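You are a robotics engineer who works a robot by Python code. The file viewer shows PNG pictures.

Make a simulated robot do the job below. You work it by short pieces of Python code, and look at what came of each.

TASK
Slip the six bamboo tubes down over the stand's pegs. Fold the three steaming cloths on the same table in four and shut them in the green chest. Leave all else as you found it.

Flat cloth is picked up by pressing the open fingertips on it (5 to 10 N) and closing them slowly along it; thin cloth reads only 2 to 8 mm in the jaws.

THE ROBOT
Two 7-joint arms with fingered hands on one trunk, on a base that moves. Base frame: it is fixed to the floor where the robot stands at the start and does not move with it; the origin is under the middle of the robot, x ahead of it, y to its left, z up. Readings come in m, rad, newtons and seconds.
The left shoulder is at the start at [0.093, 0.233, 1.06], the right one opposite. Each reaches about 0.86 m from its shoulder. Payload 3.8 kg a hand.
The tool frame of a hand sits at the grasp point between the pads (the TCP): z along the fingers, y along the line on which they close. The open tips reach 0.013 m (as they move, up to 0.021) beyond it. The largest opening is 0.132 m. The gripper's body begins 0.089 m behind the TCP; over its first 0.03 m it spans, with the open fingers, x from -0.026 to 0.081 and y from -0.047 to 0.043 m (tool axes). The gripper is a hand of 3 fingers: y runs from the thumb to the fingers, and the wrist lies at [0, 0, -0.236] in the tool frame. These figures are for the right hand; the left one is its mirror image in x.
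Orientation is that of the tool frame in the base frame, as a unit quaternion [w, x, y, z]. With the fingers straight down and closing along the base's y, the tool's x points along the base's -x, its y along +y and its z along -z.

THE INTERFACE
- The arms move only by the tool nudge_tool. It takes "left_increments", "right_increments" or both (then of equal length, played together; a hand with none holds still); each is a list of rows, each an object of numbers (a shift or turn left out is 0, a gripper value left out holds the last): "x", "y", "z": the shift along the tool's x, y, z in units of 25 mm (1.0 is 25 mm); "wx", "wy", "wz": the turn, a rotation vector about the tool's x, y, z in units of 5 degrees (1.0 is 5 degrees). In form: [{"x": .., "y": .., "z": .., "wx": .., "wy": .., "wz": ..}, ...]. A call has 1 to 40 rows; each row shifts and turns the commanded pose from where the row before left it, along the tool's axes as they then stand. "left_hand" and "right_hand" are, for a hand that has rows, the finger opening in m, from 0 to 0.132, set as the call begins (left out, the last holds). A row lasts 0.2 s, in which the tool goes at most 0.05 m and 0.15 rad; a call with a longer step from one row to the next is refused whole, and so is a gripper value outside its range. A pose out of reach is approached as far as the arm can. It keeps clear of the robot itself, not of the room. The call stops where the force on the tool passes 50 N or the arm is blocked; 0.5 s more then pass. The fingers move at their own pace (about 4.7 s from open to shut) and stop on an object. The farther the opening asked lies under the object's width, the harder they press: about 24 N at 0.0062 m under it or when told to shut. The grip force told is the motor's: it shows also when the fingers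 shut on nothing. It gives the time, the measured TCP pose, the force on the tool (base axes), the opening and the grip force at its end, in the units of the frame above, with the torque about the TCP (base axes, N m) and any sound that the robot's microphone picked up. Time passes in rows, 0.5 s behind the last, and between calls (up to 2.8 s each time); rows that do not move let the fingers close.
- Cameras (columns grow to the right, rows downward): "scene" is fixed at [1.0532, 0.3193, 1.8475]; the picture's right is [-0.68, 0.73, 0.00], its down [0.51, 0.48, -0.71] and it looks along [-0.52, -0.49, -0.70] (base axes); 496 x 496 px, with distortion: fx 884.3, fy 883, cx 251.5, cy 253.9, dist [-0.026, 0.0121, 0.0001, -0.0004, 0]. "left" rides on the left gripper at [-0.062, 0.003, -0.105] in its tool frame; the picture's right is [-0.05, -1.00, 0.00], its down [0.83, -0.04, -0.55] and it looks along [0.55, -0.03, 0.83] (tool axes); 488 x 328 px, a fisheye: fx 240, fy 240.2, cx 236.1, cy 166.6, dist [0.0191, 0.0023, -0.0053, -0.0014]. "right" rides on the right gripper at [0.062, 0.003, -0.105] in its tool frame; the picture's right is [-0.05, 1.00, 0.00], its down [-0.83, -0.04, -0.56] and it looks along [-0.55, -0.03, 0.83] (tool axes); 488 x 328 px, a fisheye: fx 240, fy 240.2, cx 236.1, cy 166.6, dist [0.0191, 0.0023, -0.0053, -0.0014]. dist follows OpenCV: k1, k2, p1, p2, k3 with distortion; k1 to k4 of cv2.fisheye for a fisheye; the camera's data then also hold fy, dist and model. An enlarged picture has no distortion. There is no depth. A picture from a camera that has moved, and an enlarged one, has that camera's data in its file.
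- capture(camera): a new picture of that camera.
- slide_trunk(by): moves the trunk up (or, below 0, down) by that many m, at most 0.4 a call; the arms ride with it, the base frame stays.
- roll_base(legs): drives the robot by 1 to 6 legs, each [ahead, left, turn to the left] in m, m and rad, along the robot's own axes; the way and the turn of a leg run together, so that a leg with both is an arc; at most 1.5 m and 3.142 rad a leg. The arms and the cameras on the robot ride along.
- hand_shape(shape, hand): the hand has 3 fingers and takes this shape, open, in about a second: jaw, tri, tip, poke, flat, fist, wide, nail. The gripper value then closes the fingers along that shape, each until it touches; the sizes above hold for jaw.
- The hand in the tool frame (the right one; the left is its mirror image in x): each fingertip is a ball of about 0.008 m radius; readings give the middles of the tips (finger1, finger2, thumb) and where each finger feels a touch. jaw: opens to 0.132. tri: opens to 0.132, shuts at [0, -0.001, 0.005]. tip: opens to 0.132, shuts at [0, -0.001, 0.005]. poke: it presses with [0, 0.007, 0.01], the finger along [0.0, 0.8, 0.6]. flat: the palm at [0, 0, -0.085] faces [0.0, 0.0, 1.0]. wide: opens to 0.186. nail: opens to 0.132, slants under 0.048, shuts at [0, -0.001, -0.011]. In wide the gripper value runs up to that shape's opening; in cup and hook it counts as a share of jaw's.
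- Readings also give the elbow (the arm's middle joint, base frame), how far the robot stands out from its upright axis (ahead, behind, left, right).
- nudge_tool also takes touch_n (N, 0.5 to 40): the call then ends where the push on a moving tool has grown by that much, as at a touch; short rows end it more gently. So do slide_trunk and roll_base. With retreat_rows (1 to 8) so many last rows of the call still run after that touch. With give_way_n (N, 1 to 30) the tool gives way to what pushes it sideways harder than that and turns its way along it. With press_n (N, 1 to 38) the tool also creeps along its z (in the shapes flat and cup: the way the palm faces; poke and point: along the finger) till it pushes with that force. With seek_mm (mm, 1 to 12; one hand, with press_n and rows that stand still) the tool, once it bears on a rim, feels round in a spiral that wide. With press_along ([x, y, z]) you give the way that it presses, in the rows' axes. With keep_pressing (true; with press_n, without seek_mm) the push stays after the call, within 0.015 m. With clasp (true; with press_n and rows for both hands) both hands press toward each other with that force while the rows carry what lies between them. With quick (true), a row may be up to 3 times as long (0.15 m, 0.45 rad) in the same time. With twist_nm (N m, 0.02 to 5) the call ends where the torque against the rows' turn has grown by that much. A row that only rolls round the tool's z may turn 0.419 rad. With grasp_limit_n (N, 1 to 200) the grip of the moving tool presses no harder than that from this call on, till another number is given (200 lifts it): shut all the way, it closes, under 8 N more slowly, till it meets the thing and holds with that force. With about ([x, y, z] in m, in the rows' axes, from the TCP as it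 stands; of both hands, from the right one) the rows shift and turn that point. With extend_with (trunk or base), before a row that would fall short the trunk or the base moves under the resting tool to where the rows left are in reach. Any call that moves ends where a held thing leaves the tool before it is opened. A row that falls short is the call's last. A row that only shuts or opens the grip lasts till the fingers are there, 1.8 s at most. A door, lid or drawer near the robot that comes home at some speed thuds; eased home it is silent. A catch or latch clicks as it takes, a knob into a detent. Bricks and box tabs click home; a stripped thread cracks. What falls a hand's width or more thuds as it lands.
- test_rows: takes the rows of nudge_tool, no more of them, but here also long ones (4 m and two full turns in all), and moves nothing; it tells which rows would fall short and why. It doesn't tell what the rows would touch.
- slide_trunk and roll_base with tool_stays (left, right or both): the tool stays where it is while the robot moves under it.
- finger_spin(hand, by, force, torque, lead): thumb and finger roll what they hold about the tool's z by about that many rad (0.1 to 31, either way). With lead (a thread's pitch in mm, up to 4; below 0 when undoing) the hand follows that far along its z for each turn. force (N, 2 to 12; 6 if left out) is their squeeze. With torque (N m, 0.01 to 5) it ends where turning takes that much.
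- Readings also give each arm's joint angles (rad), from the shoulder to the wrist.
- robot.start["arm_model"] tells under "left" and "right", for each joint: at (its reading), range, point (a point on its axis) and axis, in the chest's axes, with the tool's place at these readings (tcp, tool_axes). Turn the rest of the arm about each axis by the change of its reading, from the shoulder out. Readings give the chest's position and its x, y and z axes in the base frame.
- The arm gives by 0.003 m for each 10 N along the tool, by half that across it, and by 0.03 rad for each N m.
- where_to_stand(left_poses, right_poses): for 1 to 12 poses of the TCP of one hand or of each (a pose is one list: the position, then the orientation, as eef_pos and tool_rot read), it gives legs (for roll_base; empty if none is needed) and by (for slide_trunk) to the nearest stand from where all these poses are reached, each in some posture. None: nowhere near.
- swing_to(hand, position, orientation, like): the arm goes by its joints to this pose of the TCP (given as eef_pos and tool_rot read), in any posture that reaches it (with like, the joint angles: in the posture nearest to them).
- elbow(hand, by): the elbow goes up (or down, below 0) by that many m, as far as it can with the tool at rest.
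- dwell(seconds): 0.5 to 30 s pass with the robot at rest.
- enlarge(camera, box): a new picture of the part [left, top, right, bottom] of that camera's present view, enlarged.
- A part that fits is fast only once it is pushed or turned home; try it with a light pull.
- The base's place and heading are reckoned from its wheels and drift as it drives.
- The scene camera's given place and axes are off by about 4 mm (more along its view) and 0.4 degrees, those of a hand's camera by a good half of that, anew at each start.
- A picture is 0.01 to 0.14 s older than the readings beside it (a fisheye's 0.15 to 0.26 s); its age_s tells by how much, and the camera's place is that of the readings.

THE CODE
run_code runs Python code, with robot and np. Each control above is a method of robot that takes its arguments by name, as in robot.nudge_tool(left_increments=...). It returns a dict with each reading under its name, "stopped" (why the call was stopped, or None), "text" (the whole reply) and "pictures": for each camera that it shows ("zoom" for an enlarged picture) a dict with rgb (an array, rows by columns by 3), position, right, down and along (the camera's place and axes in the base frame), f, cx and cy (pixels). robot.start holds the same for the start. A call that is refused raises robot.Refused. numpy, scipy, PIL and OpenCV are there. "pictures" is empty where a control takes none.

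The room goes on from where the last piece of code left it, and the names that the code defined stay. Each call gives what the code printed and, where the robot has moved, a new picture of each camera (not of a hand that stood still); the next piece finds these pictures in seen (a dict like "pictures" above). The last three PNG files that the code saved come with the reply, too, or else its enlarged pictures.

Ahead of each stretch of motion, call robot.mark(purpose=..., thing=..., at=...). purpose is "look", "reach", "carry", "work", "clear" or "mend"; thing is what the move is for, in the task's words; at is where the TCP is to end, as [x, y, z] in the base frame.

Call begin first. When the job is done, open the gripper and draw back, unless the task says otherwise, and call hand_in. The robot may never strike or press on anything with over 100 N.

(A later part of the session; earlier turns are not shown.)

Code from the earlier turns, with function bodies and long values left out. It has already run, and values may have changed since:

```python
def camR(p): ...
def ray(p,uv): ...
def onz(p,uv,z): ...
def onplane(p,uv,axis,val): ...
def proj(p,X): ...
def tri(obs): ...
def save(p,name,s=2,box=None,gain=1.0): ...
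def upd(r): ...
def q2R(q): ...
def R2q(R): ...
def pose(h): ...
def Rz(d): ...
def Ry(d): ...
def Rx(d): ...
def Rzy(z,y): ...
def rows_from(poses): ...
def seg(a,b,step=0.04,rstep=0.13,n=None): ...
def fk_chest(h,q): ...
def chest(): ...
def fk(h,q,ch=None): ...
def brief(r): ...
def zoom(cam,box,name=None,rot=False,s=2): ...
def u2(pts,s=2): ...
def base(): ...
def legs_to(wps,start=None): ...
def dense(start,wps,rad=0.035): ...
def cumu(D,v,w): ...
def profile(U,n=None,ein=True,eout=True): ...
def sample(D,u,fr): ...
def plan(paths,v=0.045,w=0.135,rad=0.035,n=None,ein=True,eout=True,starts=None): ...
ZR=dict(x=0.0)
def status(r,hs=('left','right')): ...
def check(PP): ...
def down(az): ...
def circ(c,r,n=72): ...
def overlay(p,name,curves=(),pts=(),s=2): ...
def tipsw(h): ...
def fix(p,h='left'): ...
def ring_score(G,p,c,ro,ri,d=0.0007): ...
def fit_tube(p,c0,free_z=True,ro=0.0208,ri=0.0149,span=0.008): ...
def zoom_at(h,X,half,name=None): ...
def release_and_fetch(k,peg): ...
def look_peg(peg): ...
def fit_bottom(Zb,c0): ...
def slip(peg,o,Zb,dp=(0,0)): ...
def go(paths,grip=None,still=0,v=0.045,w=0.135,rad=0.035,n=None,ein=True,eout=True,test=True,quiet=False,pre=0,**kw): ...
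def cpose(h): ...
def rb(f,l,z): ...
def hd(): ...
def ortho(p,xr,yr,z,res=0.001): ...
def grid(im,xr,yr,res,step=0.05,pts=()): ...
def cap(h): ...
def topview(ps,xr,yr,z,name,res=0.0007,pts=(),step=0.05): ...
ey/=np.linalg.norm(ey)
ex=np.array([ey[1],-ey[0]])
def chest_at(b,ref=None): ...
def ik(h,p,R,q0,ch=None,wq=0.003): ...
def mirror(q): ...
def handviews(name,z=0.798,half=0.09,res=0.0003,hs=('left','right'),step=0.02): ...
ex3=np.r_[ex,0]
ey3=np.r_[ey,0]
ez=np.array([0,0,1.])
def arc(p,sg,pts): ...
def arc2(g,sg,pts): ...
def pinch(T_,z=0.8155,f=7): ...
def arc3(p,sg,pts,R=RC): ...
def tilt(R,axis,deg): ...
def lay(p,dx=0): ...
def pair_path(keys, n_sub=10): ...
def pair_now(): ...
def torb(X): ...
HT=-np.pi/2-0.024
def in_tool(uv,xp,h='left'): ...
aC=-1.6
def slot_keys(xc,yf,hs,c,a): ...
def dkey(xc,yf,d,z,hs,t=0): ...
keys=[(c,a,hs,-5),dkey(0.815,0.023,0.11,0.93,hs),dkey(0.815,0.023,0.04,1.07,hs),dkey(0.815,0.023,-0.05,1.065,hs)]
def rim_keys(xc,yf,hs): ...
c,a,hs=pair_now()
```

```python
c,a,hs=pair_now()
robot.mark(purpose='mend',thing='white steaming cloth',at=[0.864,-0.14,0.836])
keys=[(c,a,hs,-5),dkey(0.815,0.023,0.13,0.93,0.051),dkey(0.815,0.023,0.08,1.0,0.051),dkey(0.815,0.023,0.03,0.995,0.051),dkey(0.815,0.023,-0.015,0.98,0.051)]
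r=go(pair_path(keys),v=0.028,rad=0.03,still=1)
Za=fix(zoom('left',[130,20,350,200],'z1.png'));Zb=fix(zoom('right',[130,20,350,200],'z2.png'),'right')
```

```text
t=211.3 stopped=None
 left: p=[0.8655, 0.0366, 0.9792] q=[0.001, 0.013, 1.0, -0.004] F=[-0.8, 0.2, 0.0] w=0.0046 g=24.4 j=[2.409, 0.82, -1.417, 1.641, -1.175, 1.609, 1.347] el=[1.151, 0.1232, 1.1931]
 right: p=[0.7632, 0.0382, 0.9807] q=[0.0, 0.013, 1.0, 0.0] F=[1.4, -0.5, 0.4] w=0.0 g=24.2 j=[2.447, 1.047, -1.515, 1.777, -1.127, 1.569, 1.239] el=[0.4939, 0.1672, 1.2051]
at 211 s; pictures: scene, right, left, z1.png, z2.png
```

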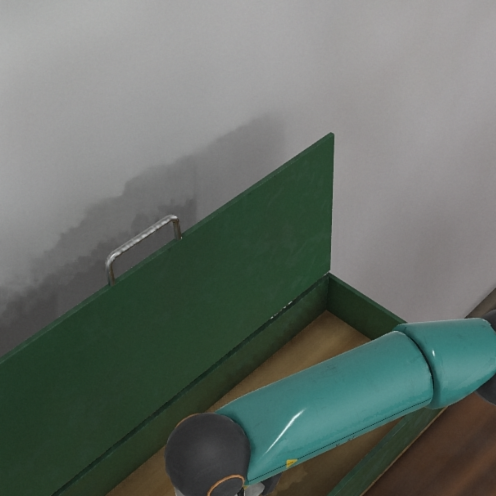

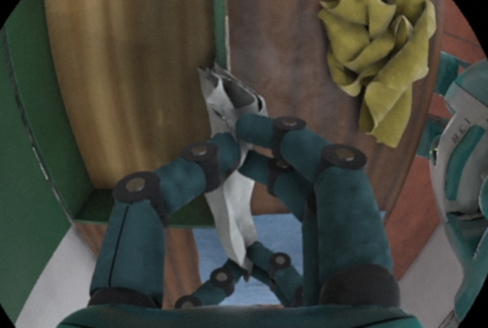

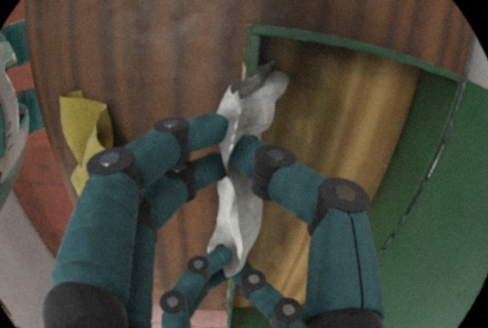

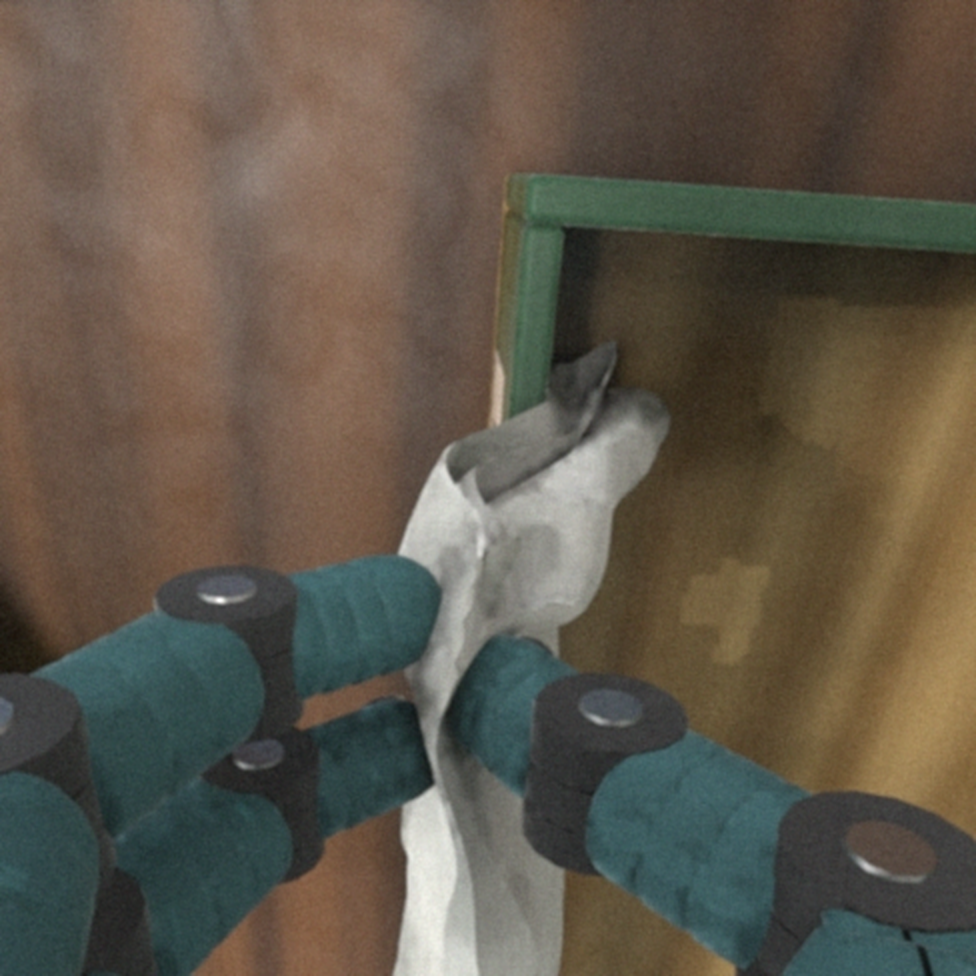

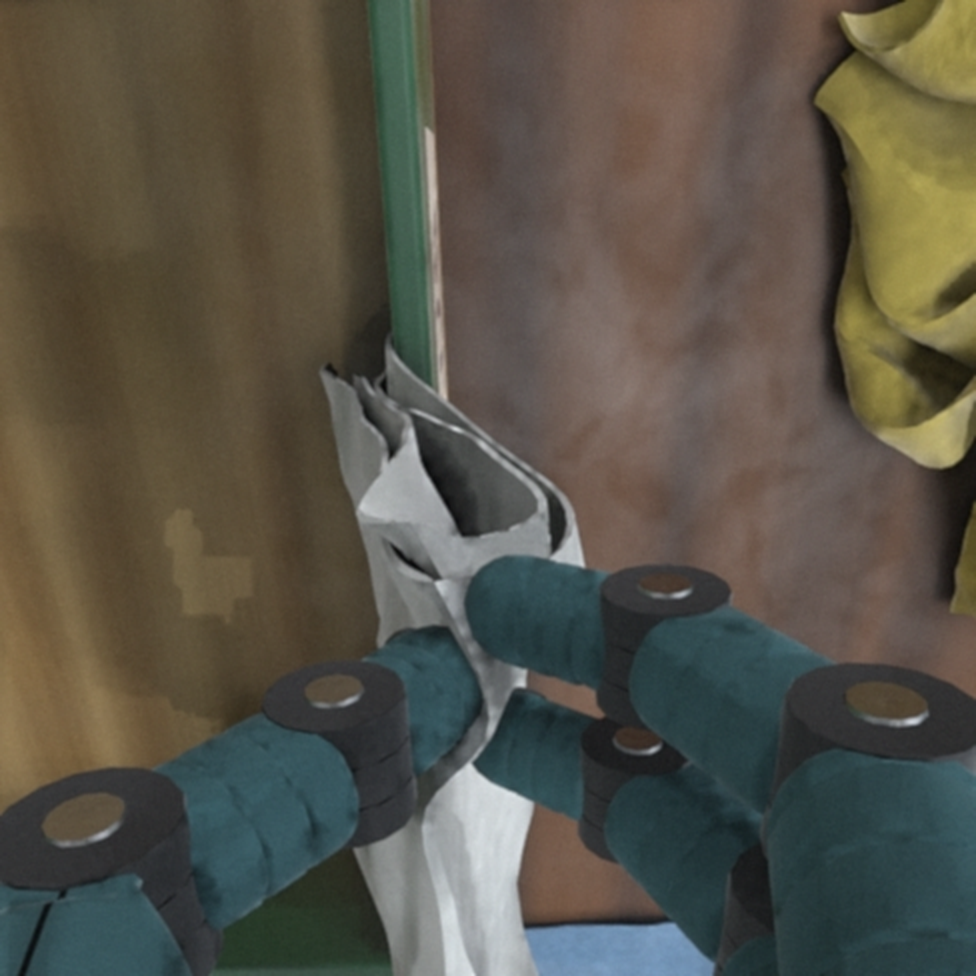

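```python
def lay_keys(xc,yf,hs): 
    return [dkey(xc,yf,*k[:2],hs,k[2]) for k in[(0.0,0.965,0),(0.05,0.934,0),(0.10,0.894,-2),(0.14,0.857,-4),(0.166,0.836,-6)]]
c,a,hs=pair_now()
robot.mark(purpose='carry',thing='white steaming cloth',at=[0.862,-0.144,0.836])
r=go(pair_path([(c,a,hs,0)]+lay_keys(0.815,0.023,0.051)),v=0.026,rad=0.02,still=1,ein=False)
topview([cap('left'),cap('right')],(0.66,0.96),(-0.25,0.06),0.815,'z3.png',res=0.00045,pts=list(tipsw('left'))+list(tipsw('right')))
Za=fix(zoom('left',[0,40,290,200],'z1.png'));Zb=fix(zoom('right',[170,50,480,220],'z2.png'),'right')
```

```text
t=213.7 stopped=None
 left: p=[0.8611, -0.143, 0.835] q=[-0.001, 0.015, 0.999, -0.048] F=[-2.7, 0.6, 0.6] w=0.0046 g=24.2 j=[2.157, 0.504, -1.532, 0.902, -1.426, 1.417, 0.85] el=[1.0699, 0.0931, 1.091]
 right: p=[0.7603, -0.1403, 0.836] q=[0.002, 0.014, 0.999, -0.048] F=[3.4, -0.2, 2.9] w=0.0 g=24.2 j=[2.169, 0.726, -1.625, 1.107, -1.361, 1.347, 0.829] el=[0.5702, 0.1102, 1.109]
at 214 s; pictures: scene, right, left, z3.png, z1.png, z2.png
```

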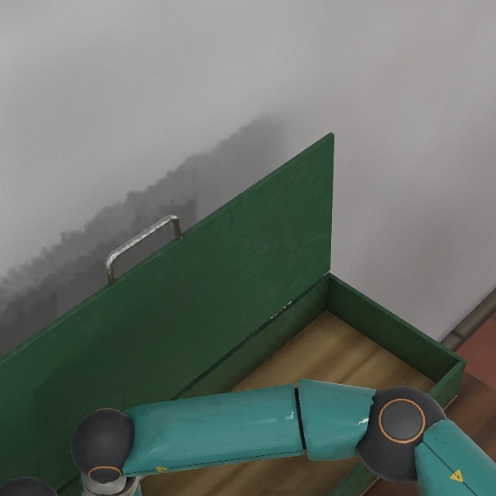

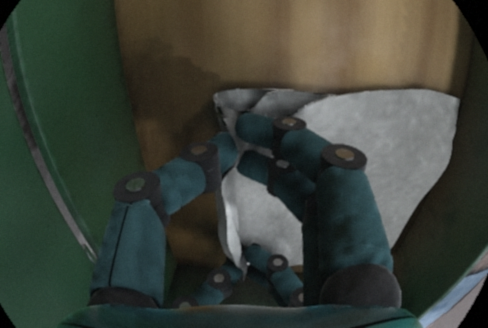

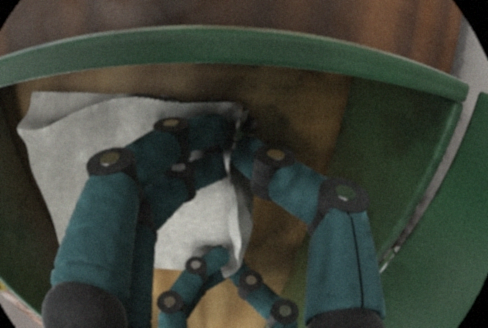

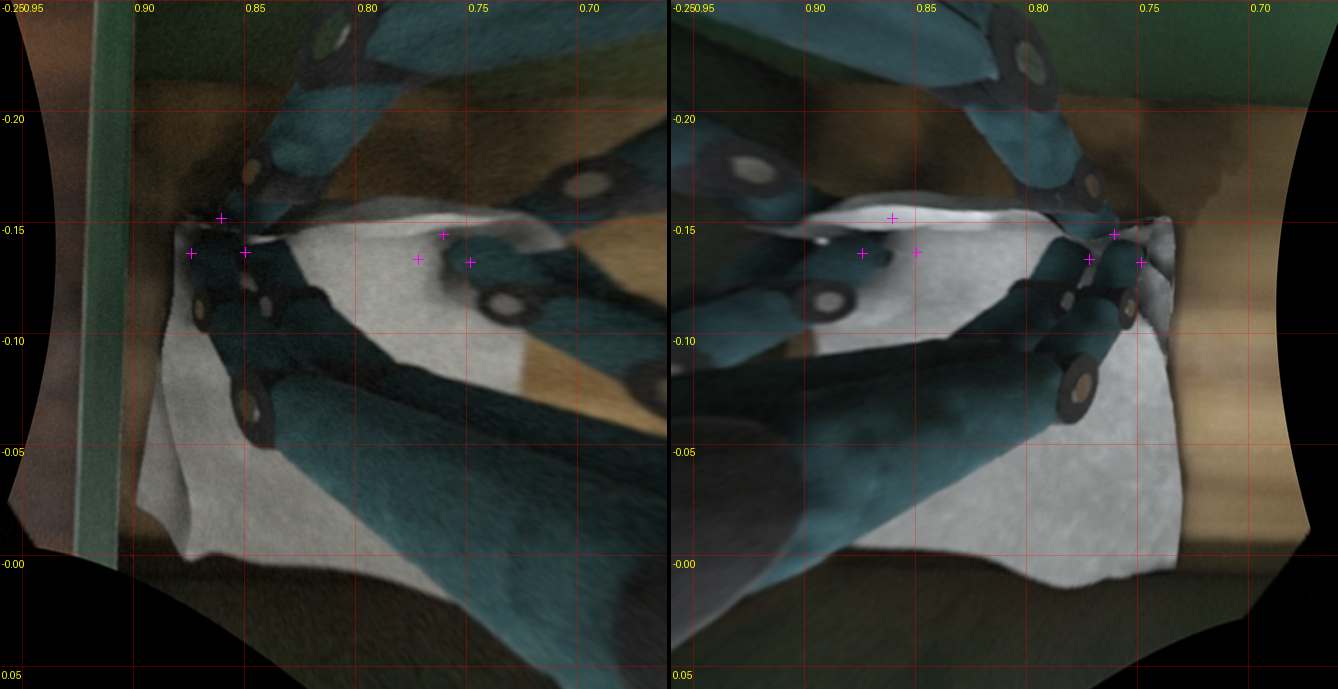

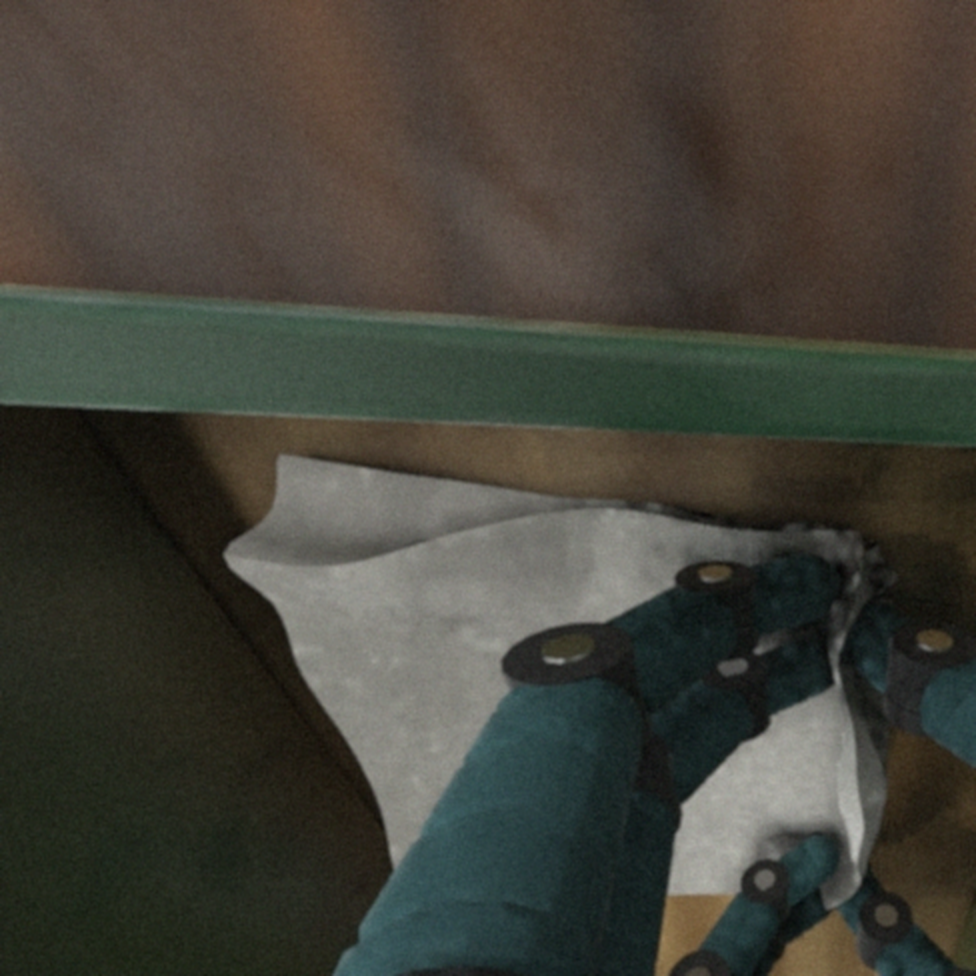

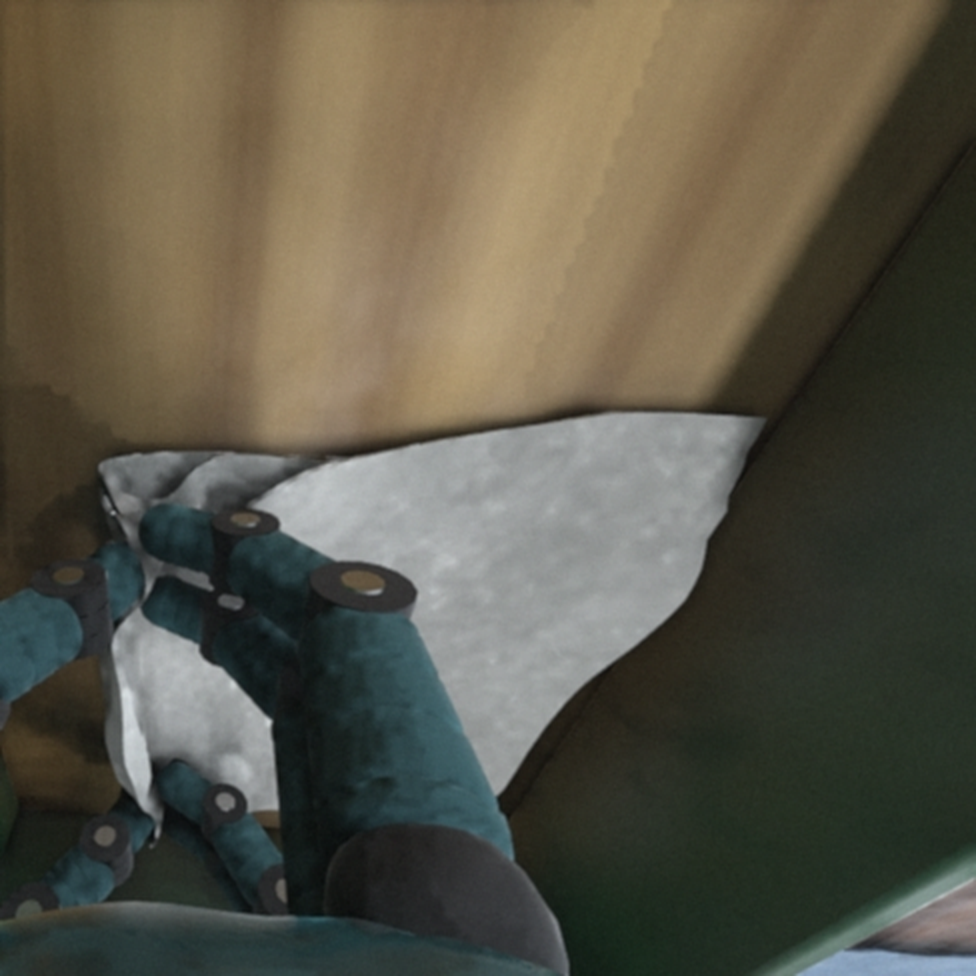

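```python
def let_go_in_chest(push=0.006,up=(0.09,1.0)):
    c,a,hs=pair_now(); u=np.array([np.sin(np.radians(aC)),-np.cos(np.radians(aC)),0])
    robot.mark(purpose='clear',thing='steaming cloth',at=[float(c[0]+0.05),float(c[1]+up[0]),up[1]])
    r=go(pair_path([(c,a,hs,-6),(c+push*u+0.002*ez,a,hs,-6)]),grip={'left':0.022,'right':0.022},n=3,ein=False,eout=False)
    c,a,hs=pair_now()
    r=go(pair_path([(c,a,hs,-6),(c+0.05*ez,a,hs,-8),(np.r_[c[:2],up[1]]-up[0]*u,a,hs+0.02,0)]),v=0.035,rad=0.015,still=1)
let_go_in_chest()
topview([cap('left'),cap('right')],(0.66,0.96),(-0.25,0.06),0.815,'z3.png',res=0.00045)
Za=fix(zoom('left',[150,30,380,220],'z1.png'));Zb=fix(zoom('right',[100,30,330,220],'z2.png'),'right')
```

```text
t=214.8 stopped=None
 left: p=[0.8614, -0.1496, 0.8368] q=[0.0, 0.014, 0.998, -0.054] F=[0.1, 0.3, 0.5] w=0.0244 g=0.1 j=[2.161, 0.494, -1.532, 0.874, -1.431, 1.414, 0.834] el=[1.0669, 0.0929, 1.0911]
 right: p=[0.7596, -0.1467, 0.8362] q=[-0.005, 0.014, 0.998, -0.053] F=[0.6, -0.5, 0.6] w=0.0231 g=0.1 j=[2.171, 0.71, -1.63, 1.077, -1.372, 1.351, 0.82] el=[0.5761, 0.1089, 1.1081]
t=217.0 stopped=None
 left: p=[0.8838, -0.06, 1.0006] q=[0.0, 0.011, 1.0, 0.0] F=[0.1, 0.2, 0.2] w=0.0236 g=0.0 j=[2.405, 0.723, -1.449, 1.187, -1.211, 1.709, 1.004] el=[1.1212, 0.116, 1.185]
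 right: p=[0.7411, -0.0559, 0.9999] q=[0.004, 0.011, 1.0, 0.0] F=[0.7, -0.5, 0.4] w=0.0231 g=0.1 j=[2.429, 0.935, -1.55, 1.34, -1.155, 1.658, 0.922] el=[0.5259, 0.149, 1.1969]
at 217 s; pictures: scene, right, left, z3.png, z1.png, z2.png
```

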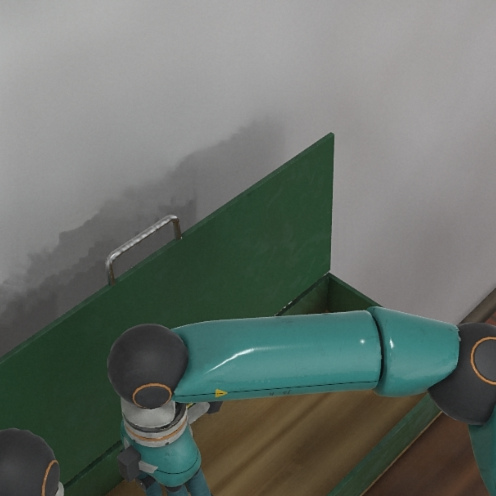

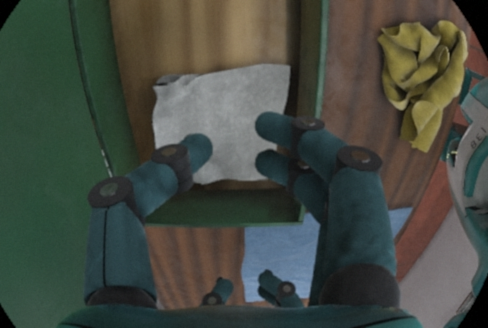

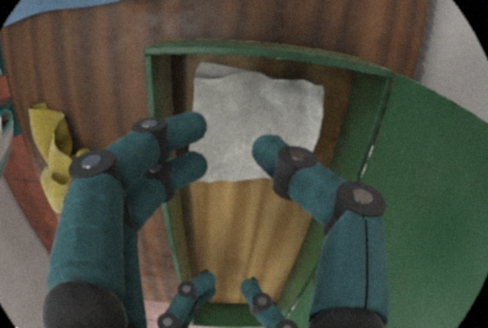

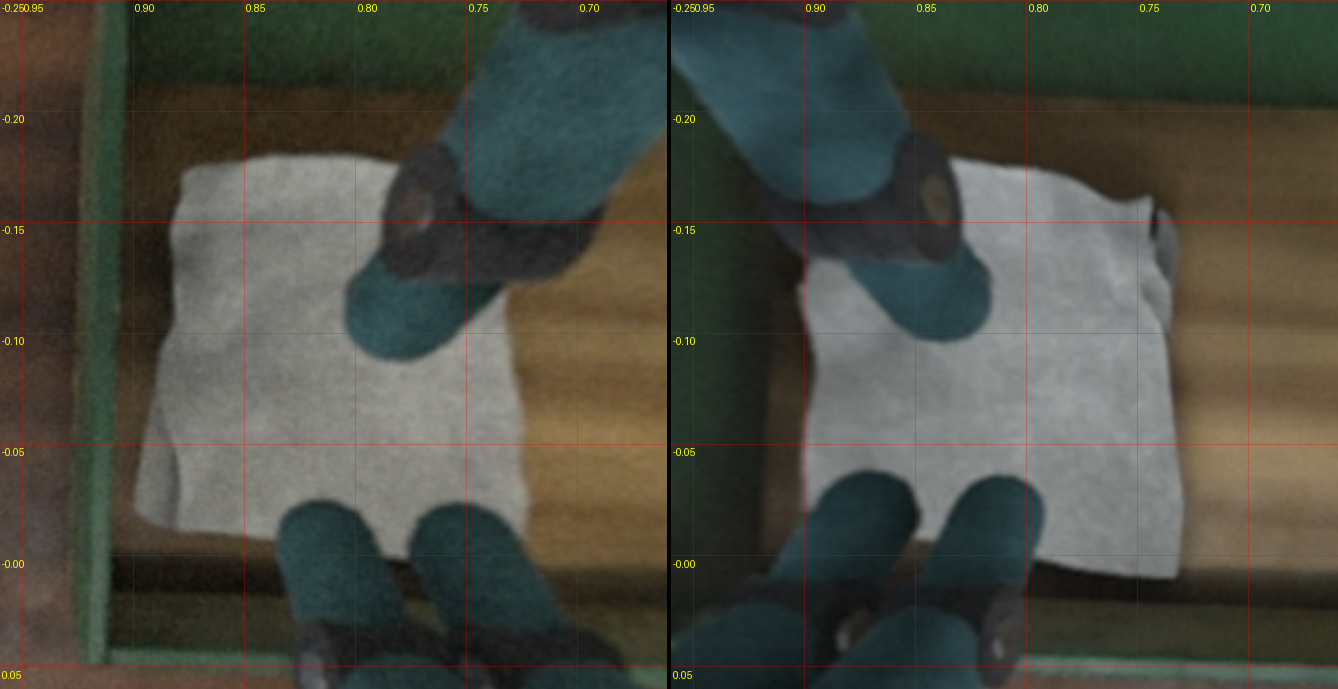

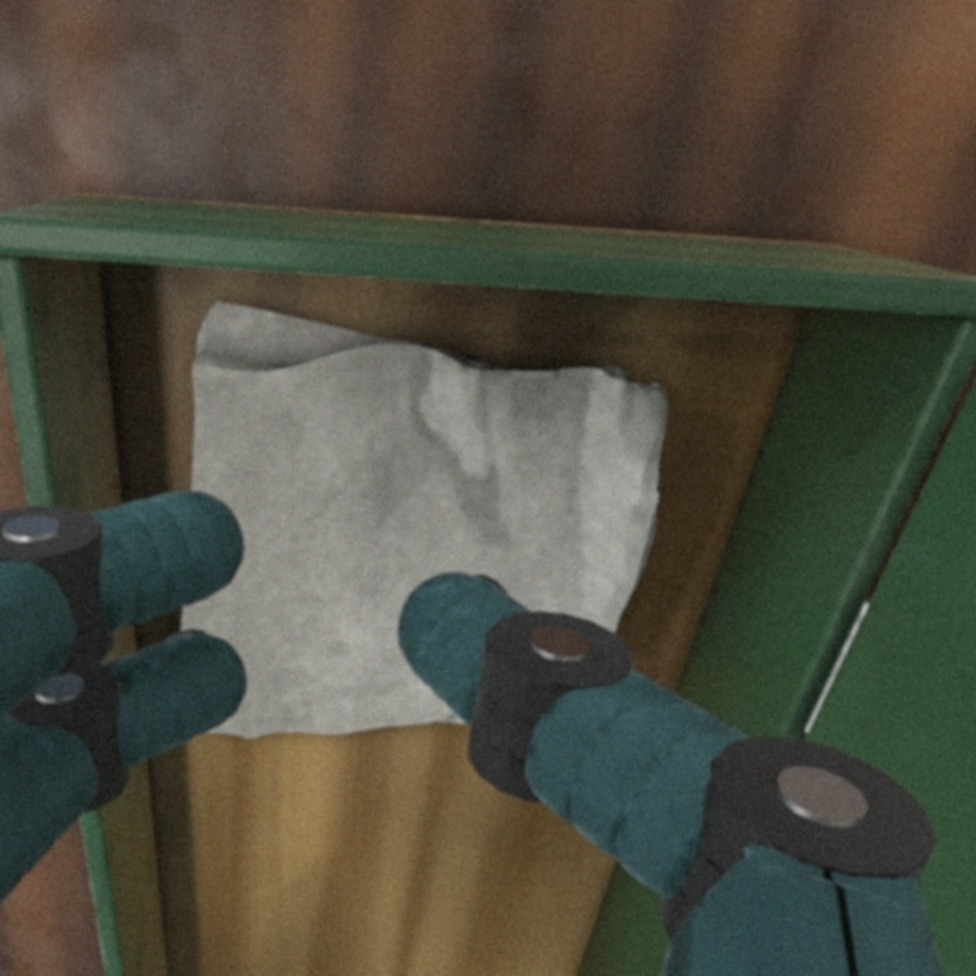

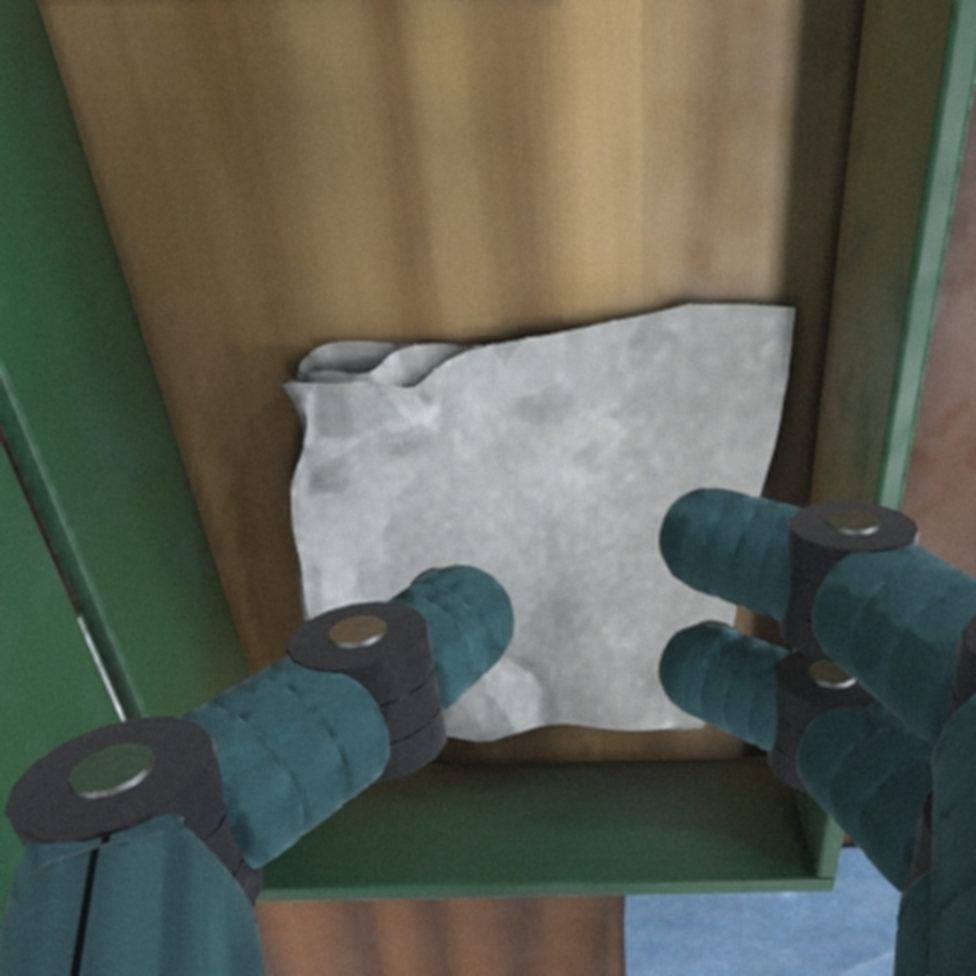

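```python
robot.mark(purpose='reach',thing='blue steaming cloth',at=[1.33,0.11,0.815])
L=legs_to([(1.18,0.525,HT)]); print(L)
r=upd(robot.roll_base(legs=L)); print(r['stopped'],base())
RC=down(hd()+180)
r=go({'left':[(np.array([1.33,0.11,0.93]),RC)],'right':[(np.array([1.015,0.118,0.93]),RC)]},grip={'left':0.045,'right':0.045},still=1)
topview([cap('left'),cap('right')],(0.92,1.44),(-0.14,0.38),0.80,'z3.png',pts=list(tipsw('left'))+list(tipsw('right')))
```

```text
[[-0.0215, 0.3133, -0.0018]]
None [ 1.1757  0.5257 -1.588 ]
t=222.4 stopped=None
 left: p=[1.3308, 0.11, 0.9293] q=[0.0, 0.01, 1.0, -0.001] F=[0.0, 0.2, 0.2] w=0.0449 g=0.1 j=[2.29, 1.333, -1.433, 2.169, -1.211, 1.522, 1.325] el=[1.6151, 0.2039, 1.1701]
 right: p=[1.015, 0.118, 0.9301] q=[0.001, 0.011, 1.0, -0.001] F=[0.5, -0.6, 0.4] w=0.0447 g=0.0 j=[2.403, 1.309, -1.562, 2.168, -1.183, 1.457, 1.33] el=[0.735, 0.2231, 1.189]
at 222 s; pictures: scene, right, left, z3.png
```

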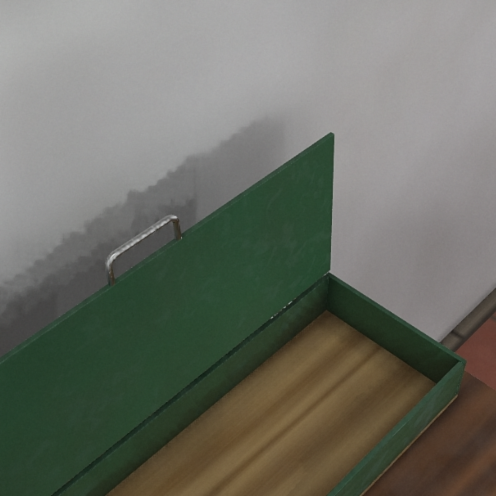

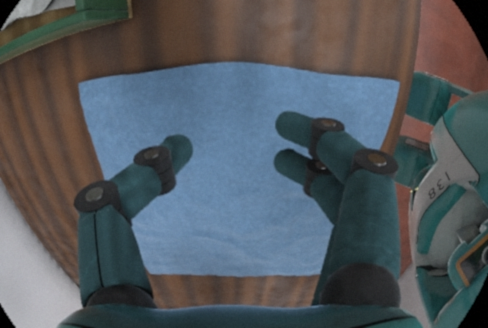

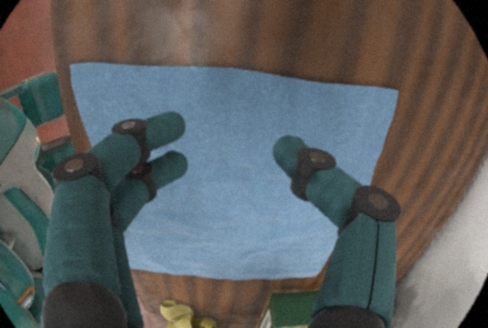

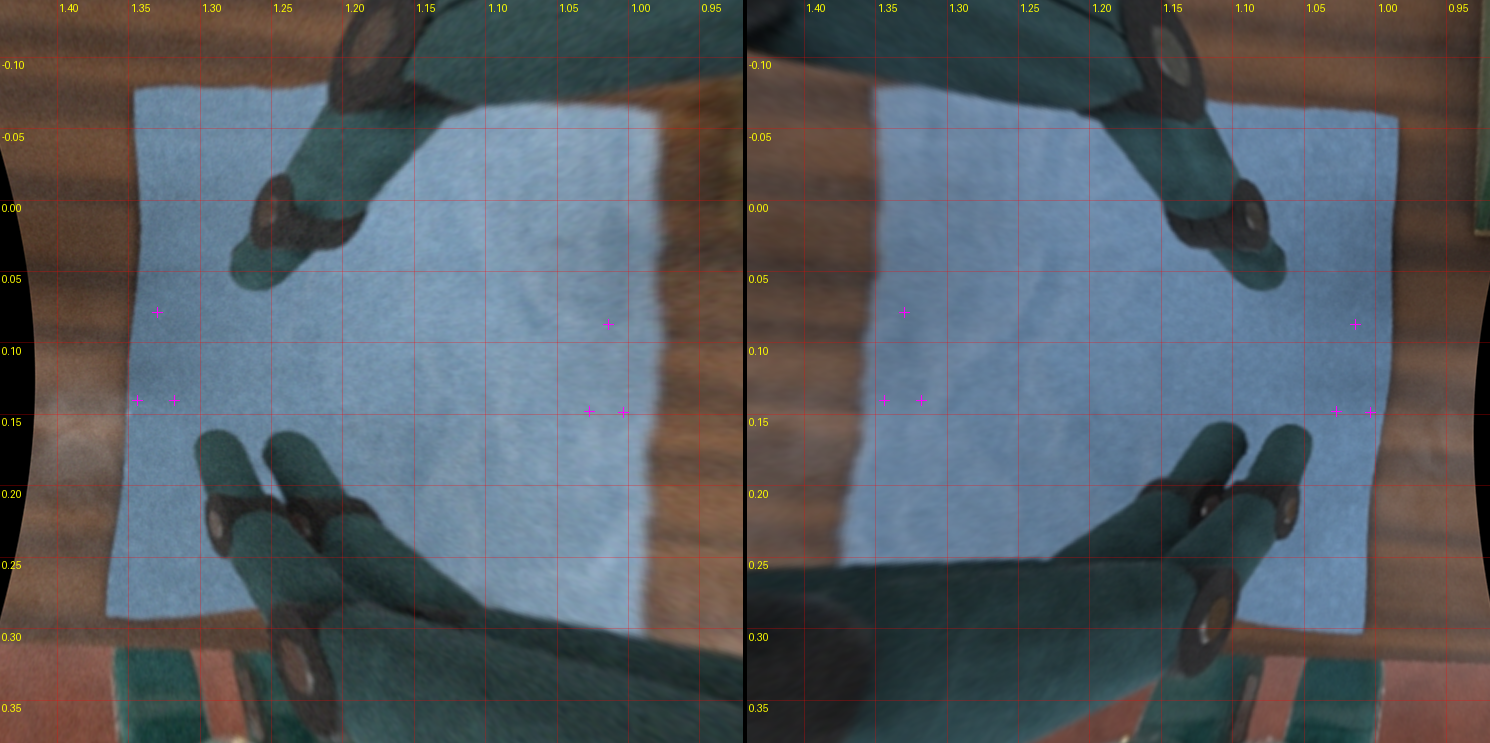

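```python
def frame(az):
    global ey,ex,ex3,ey3,RC
    ey=np.array([np.cos(np.radians(az)),np.sin(np.radians(az))]); ex=np.array([ey[1],-ey[0]]); ex3=np.r_[ex,0]; ey3=np.r_[ey,0]; RC=down(az)
frame(87.0)
mL=np.array([1.325,0.107]); mR=np.array([1.015,0.1225])
r=go({'left':[(np.r_[mL,0.85],RC),np.r_[mL,0.817]],'right':[(np.r_[mR,0.85],RC),np.r_[mR,0.818]]},v=0.035,quiet=True)
def press_close(hs=('left','right'),f=7):
    r=upd(robot.nudge_tool(**{h+'_increments':[ZR]*2 for h in hs},press_n=f))
    print('pressed',[(r[h+'_eef_pos'],r[h+'_contact_force']) for h in hs])
    r=upd(robot.nudge_tool(**{h+'_increments':[ZR]*1 for h in hs},**{h+'_hand':0.0 for h in hs},press_n=f)); status(r,list(hs))
    return r
r=press_close()
zoom('left',[150,70,330,220],'z1.png');zoom('right',[150,70,330,220],'z2.png')
```

```text
pressed [([1.3251, 0.1072, 0.8137], [0.7, 0.4, 3.9]), ([1.0156, 0.1231, 0.8154], [-0.3, 0.0, 6.8])]
t=228.2 stopped=None
 left: p=[1.3235, 0.1073, 0.8153] q=[-0.001, 0.025, 1.0, 0.0] F=[-2.3, 1.8, 6.5] w=0.0 g=23.6 j=[2.084, 1.246, -1.555, 2.208, -1.489, 1.33, 1.37] el=[1.606, 0.1781, 1.12]
 right: p=[1.0169, 0.1234, 0.8167] q=[0.0, 0.023, 1.0, 0.001] F=[2.5, 1.0, 8.0] w=0.0025 g=24.9 j=[2.199, 1.237, -1.686, 2.239, -1.464, 1.257, 1.456] el=[0.7409, 0.196, 1.142]
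at 228 s; pictures: scene, right, left, z1.png, z2.png
```

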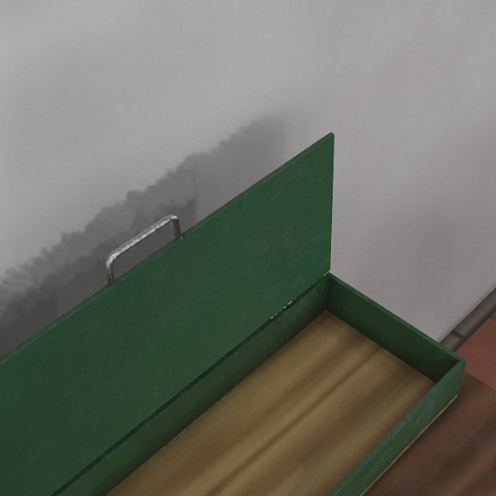

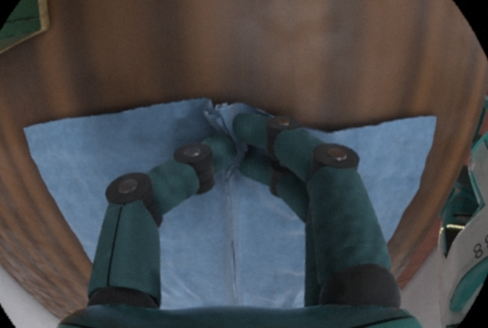

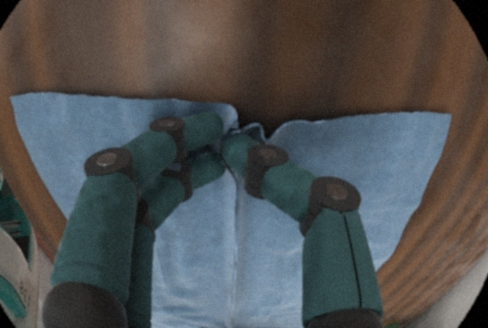

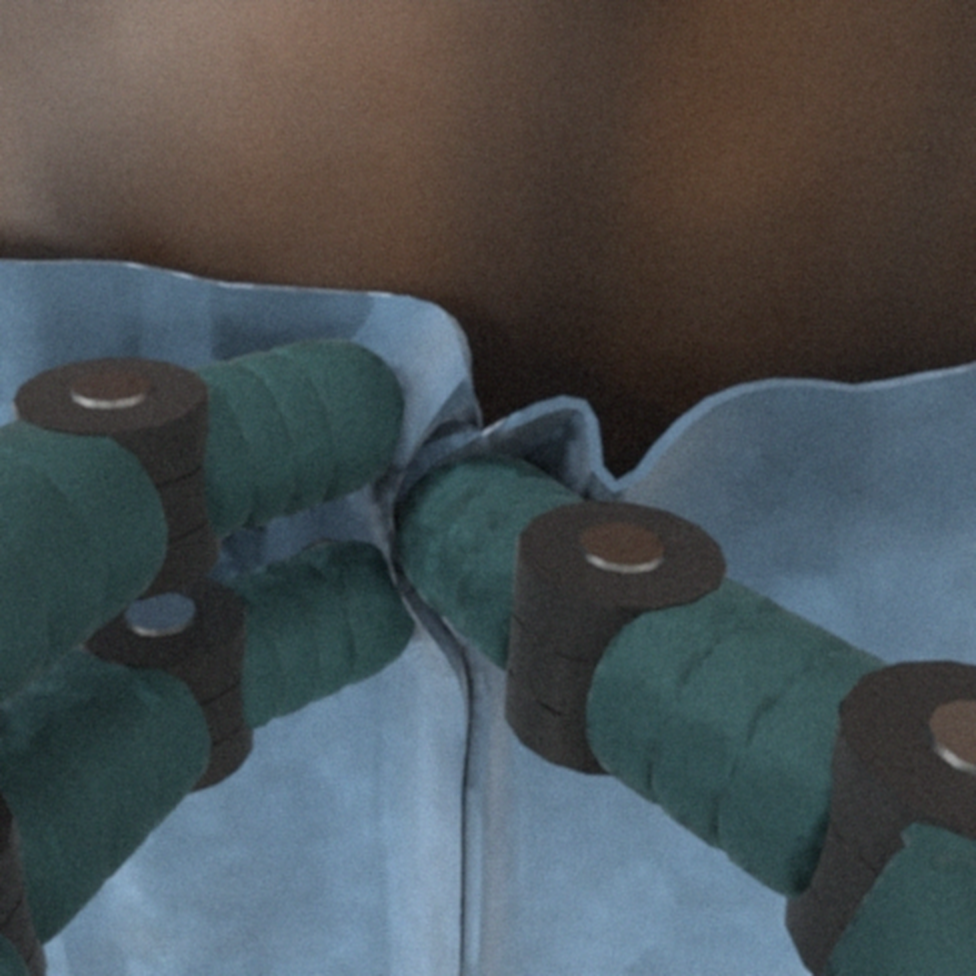

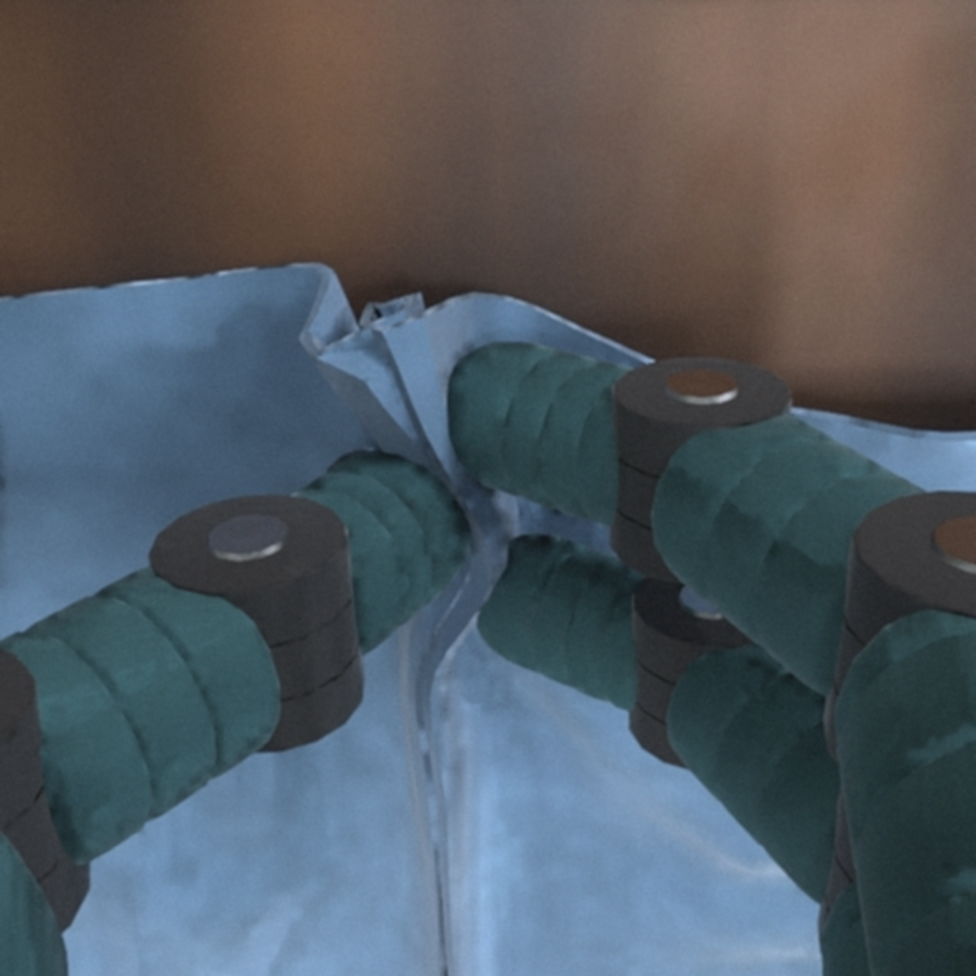

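```python
robot.mark(purpose='work',thing='blue steaming cloth',at=[1.318,-0.02,0.824])
pl,pr=pose('left')[0],pose('right')[0]
pts=[(0.003,0.04,0.003),(0.04,0.15,0.003),(0.07,0.18,0.003)]
r=go({'left':arc3(pl,1,pts,RC),'right':arc3(pr,-1,pts,RC)},v=0.03,rad=0.04,still=1)
zoom('left',[130,20,350,300],'z1.png');zoom('right',[130,20,350,300],'z2.png')
```

```text
t=230.3 stopped=None
 left: p=[1.3253, 0.1773, 0.9919] q=[0.001, 0.025, 1.0, 0.0] F=[-1.2, 0.0, 0.0] w=0.0 g=24.5 j=[2.431, 1.374, -1.306, 2.288, -0.997, 1.616, 1.445] el=[1.6191, 0.224, 1.1988]
 right: p=[1.0229, 0.193, 0.9938] q=[-0.003, 0.026, 1.0, -0.001] F=[1.7, -0.5, 0.2] w=0.0019 g=23.9 j=[2.555, 1.356, -1.426, 2.307, -0.965, 1.557, 1.52] el=[0.7298, 0.2482, 1.2189]
at 232 s; pictures: scene, right, left, z1.png, z2.png
```

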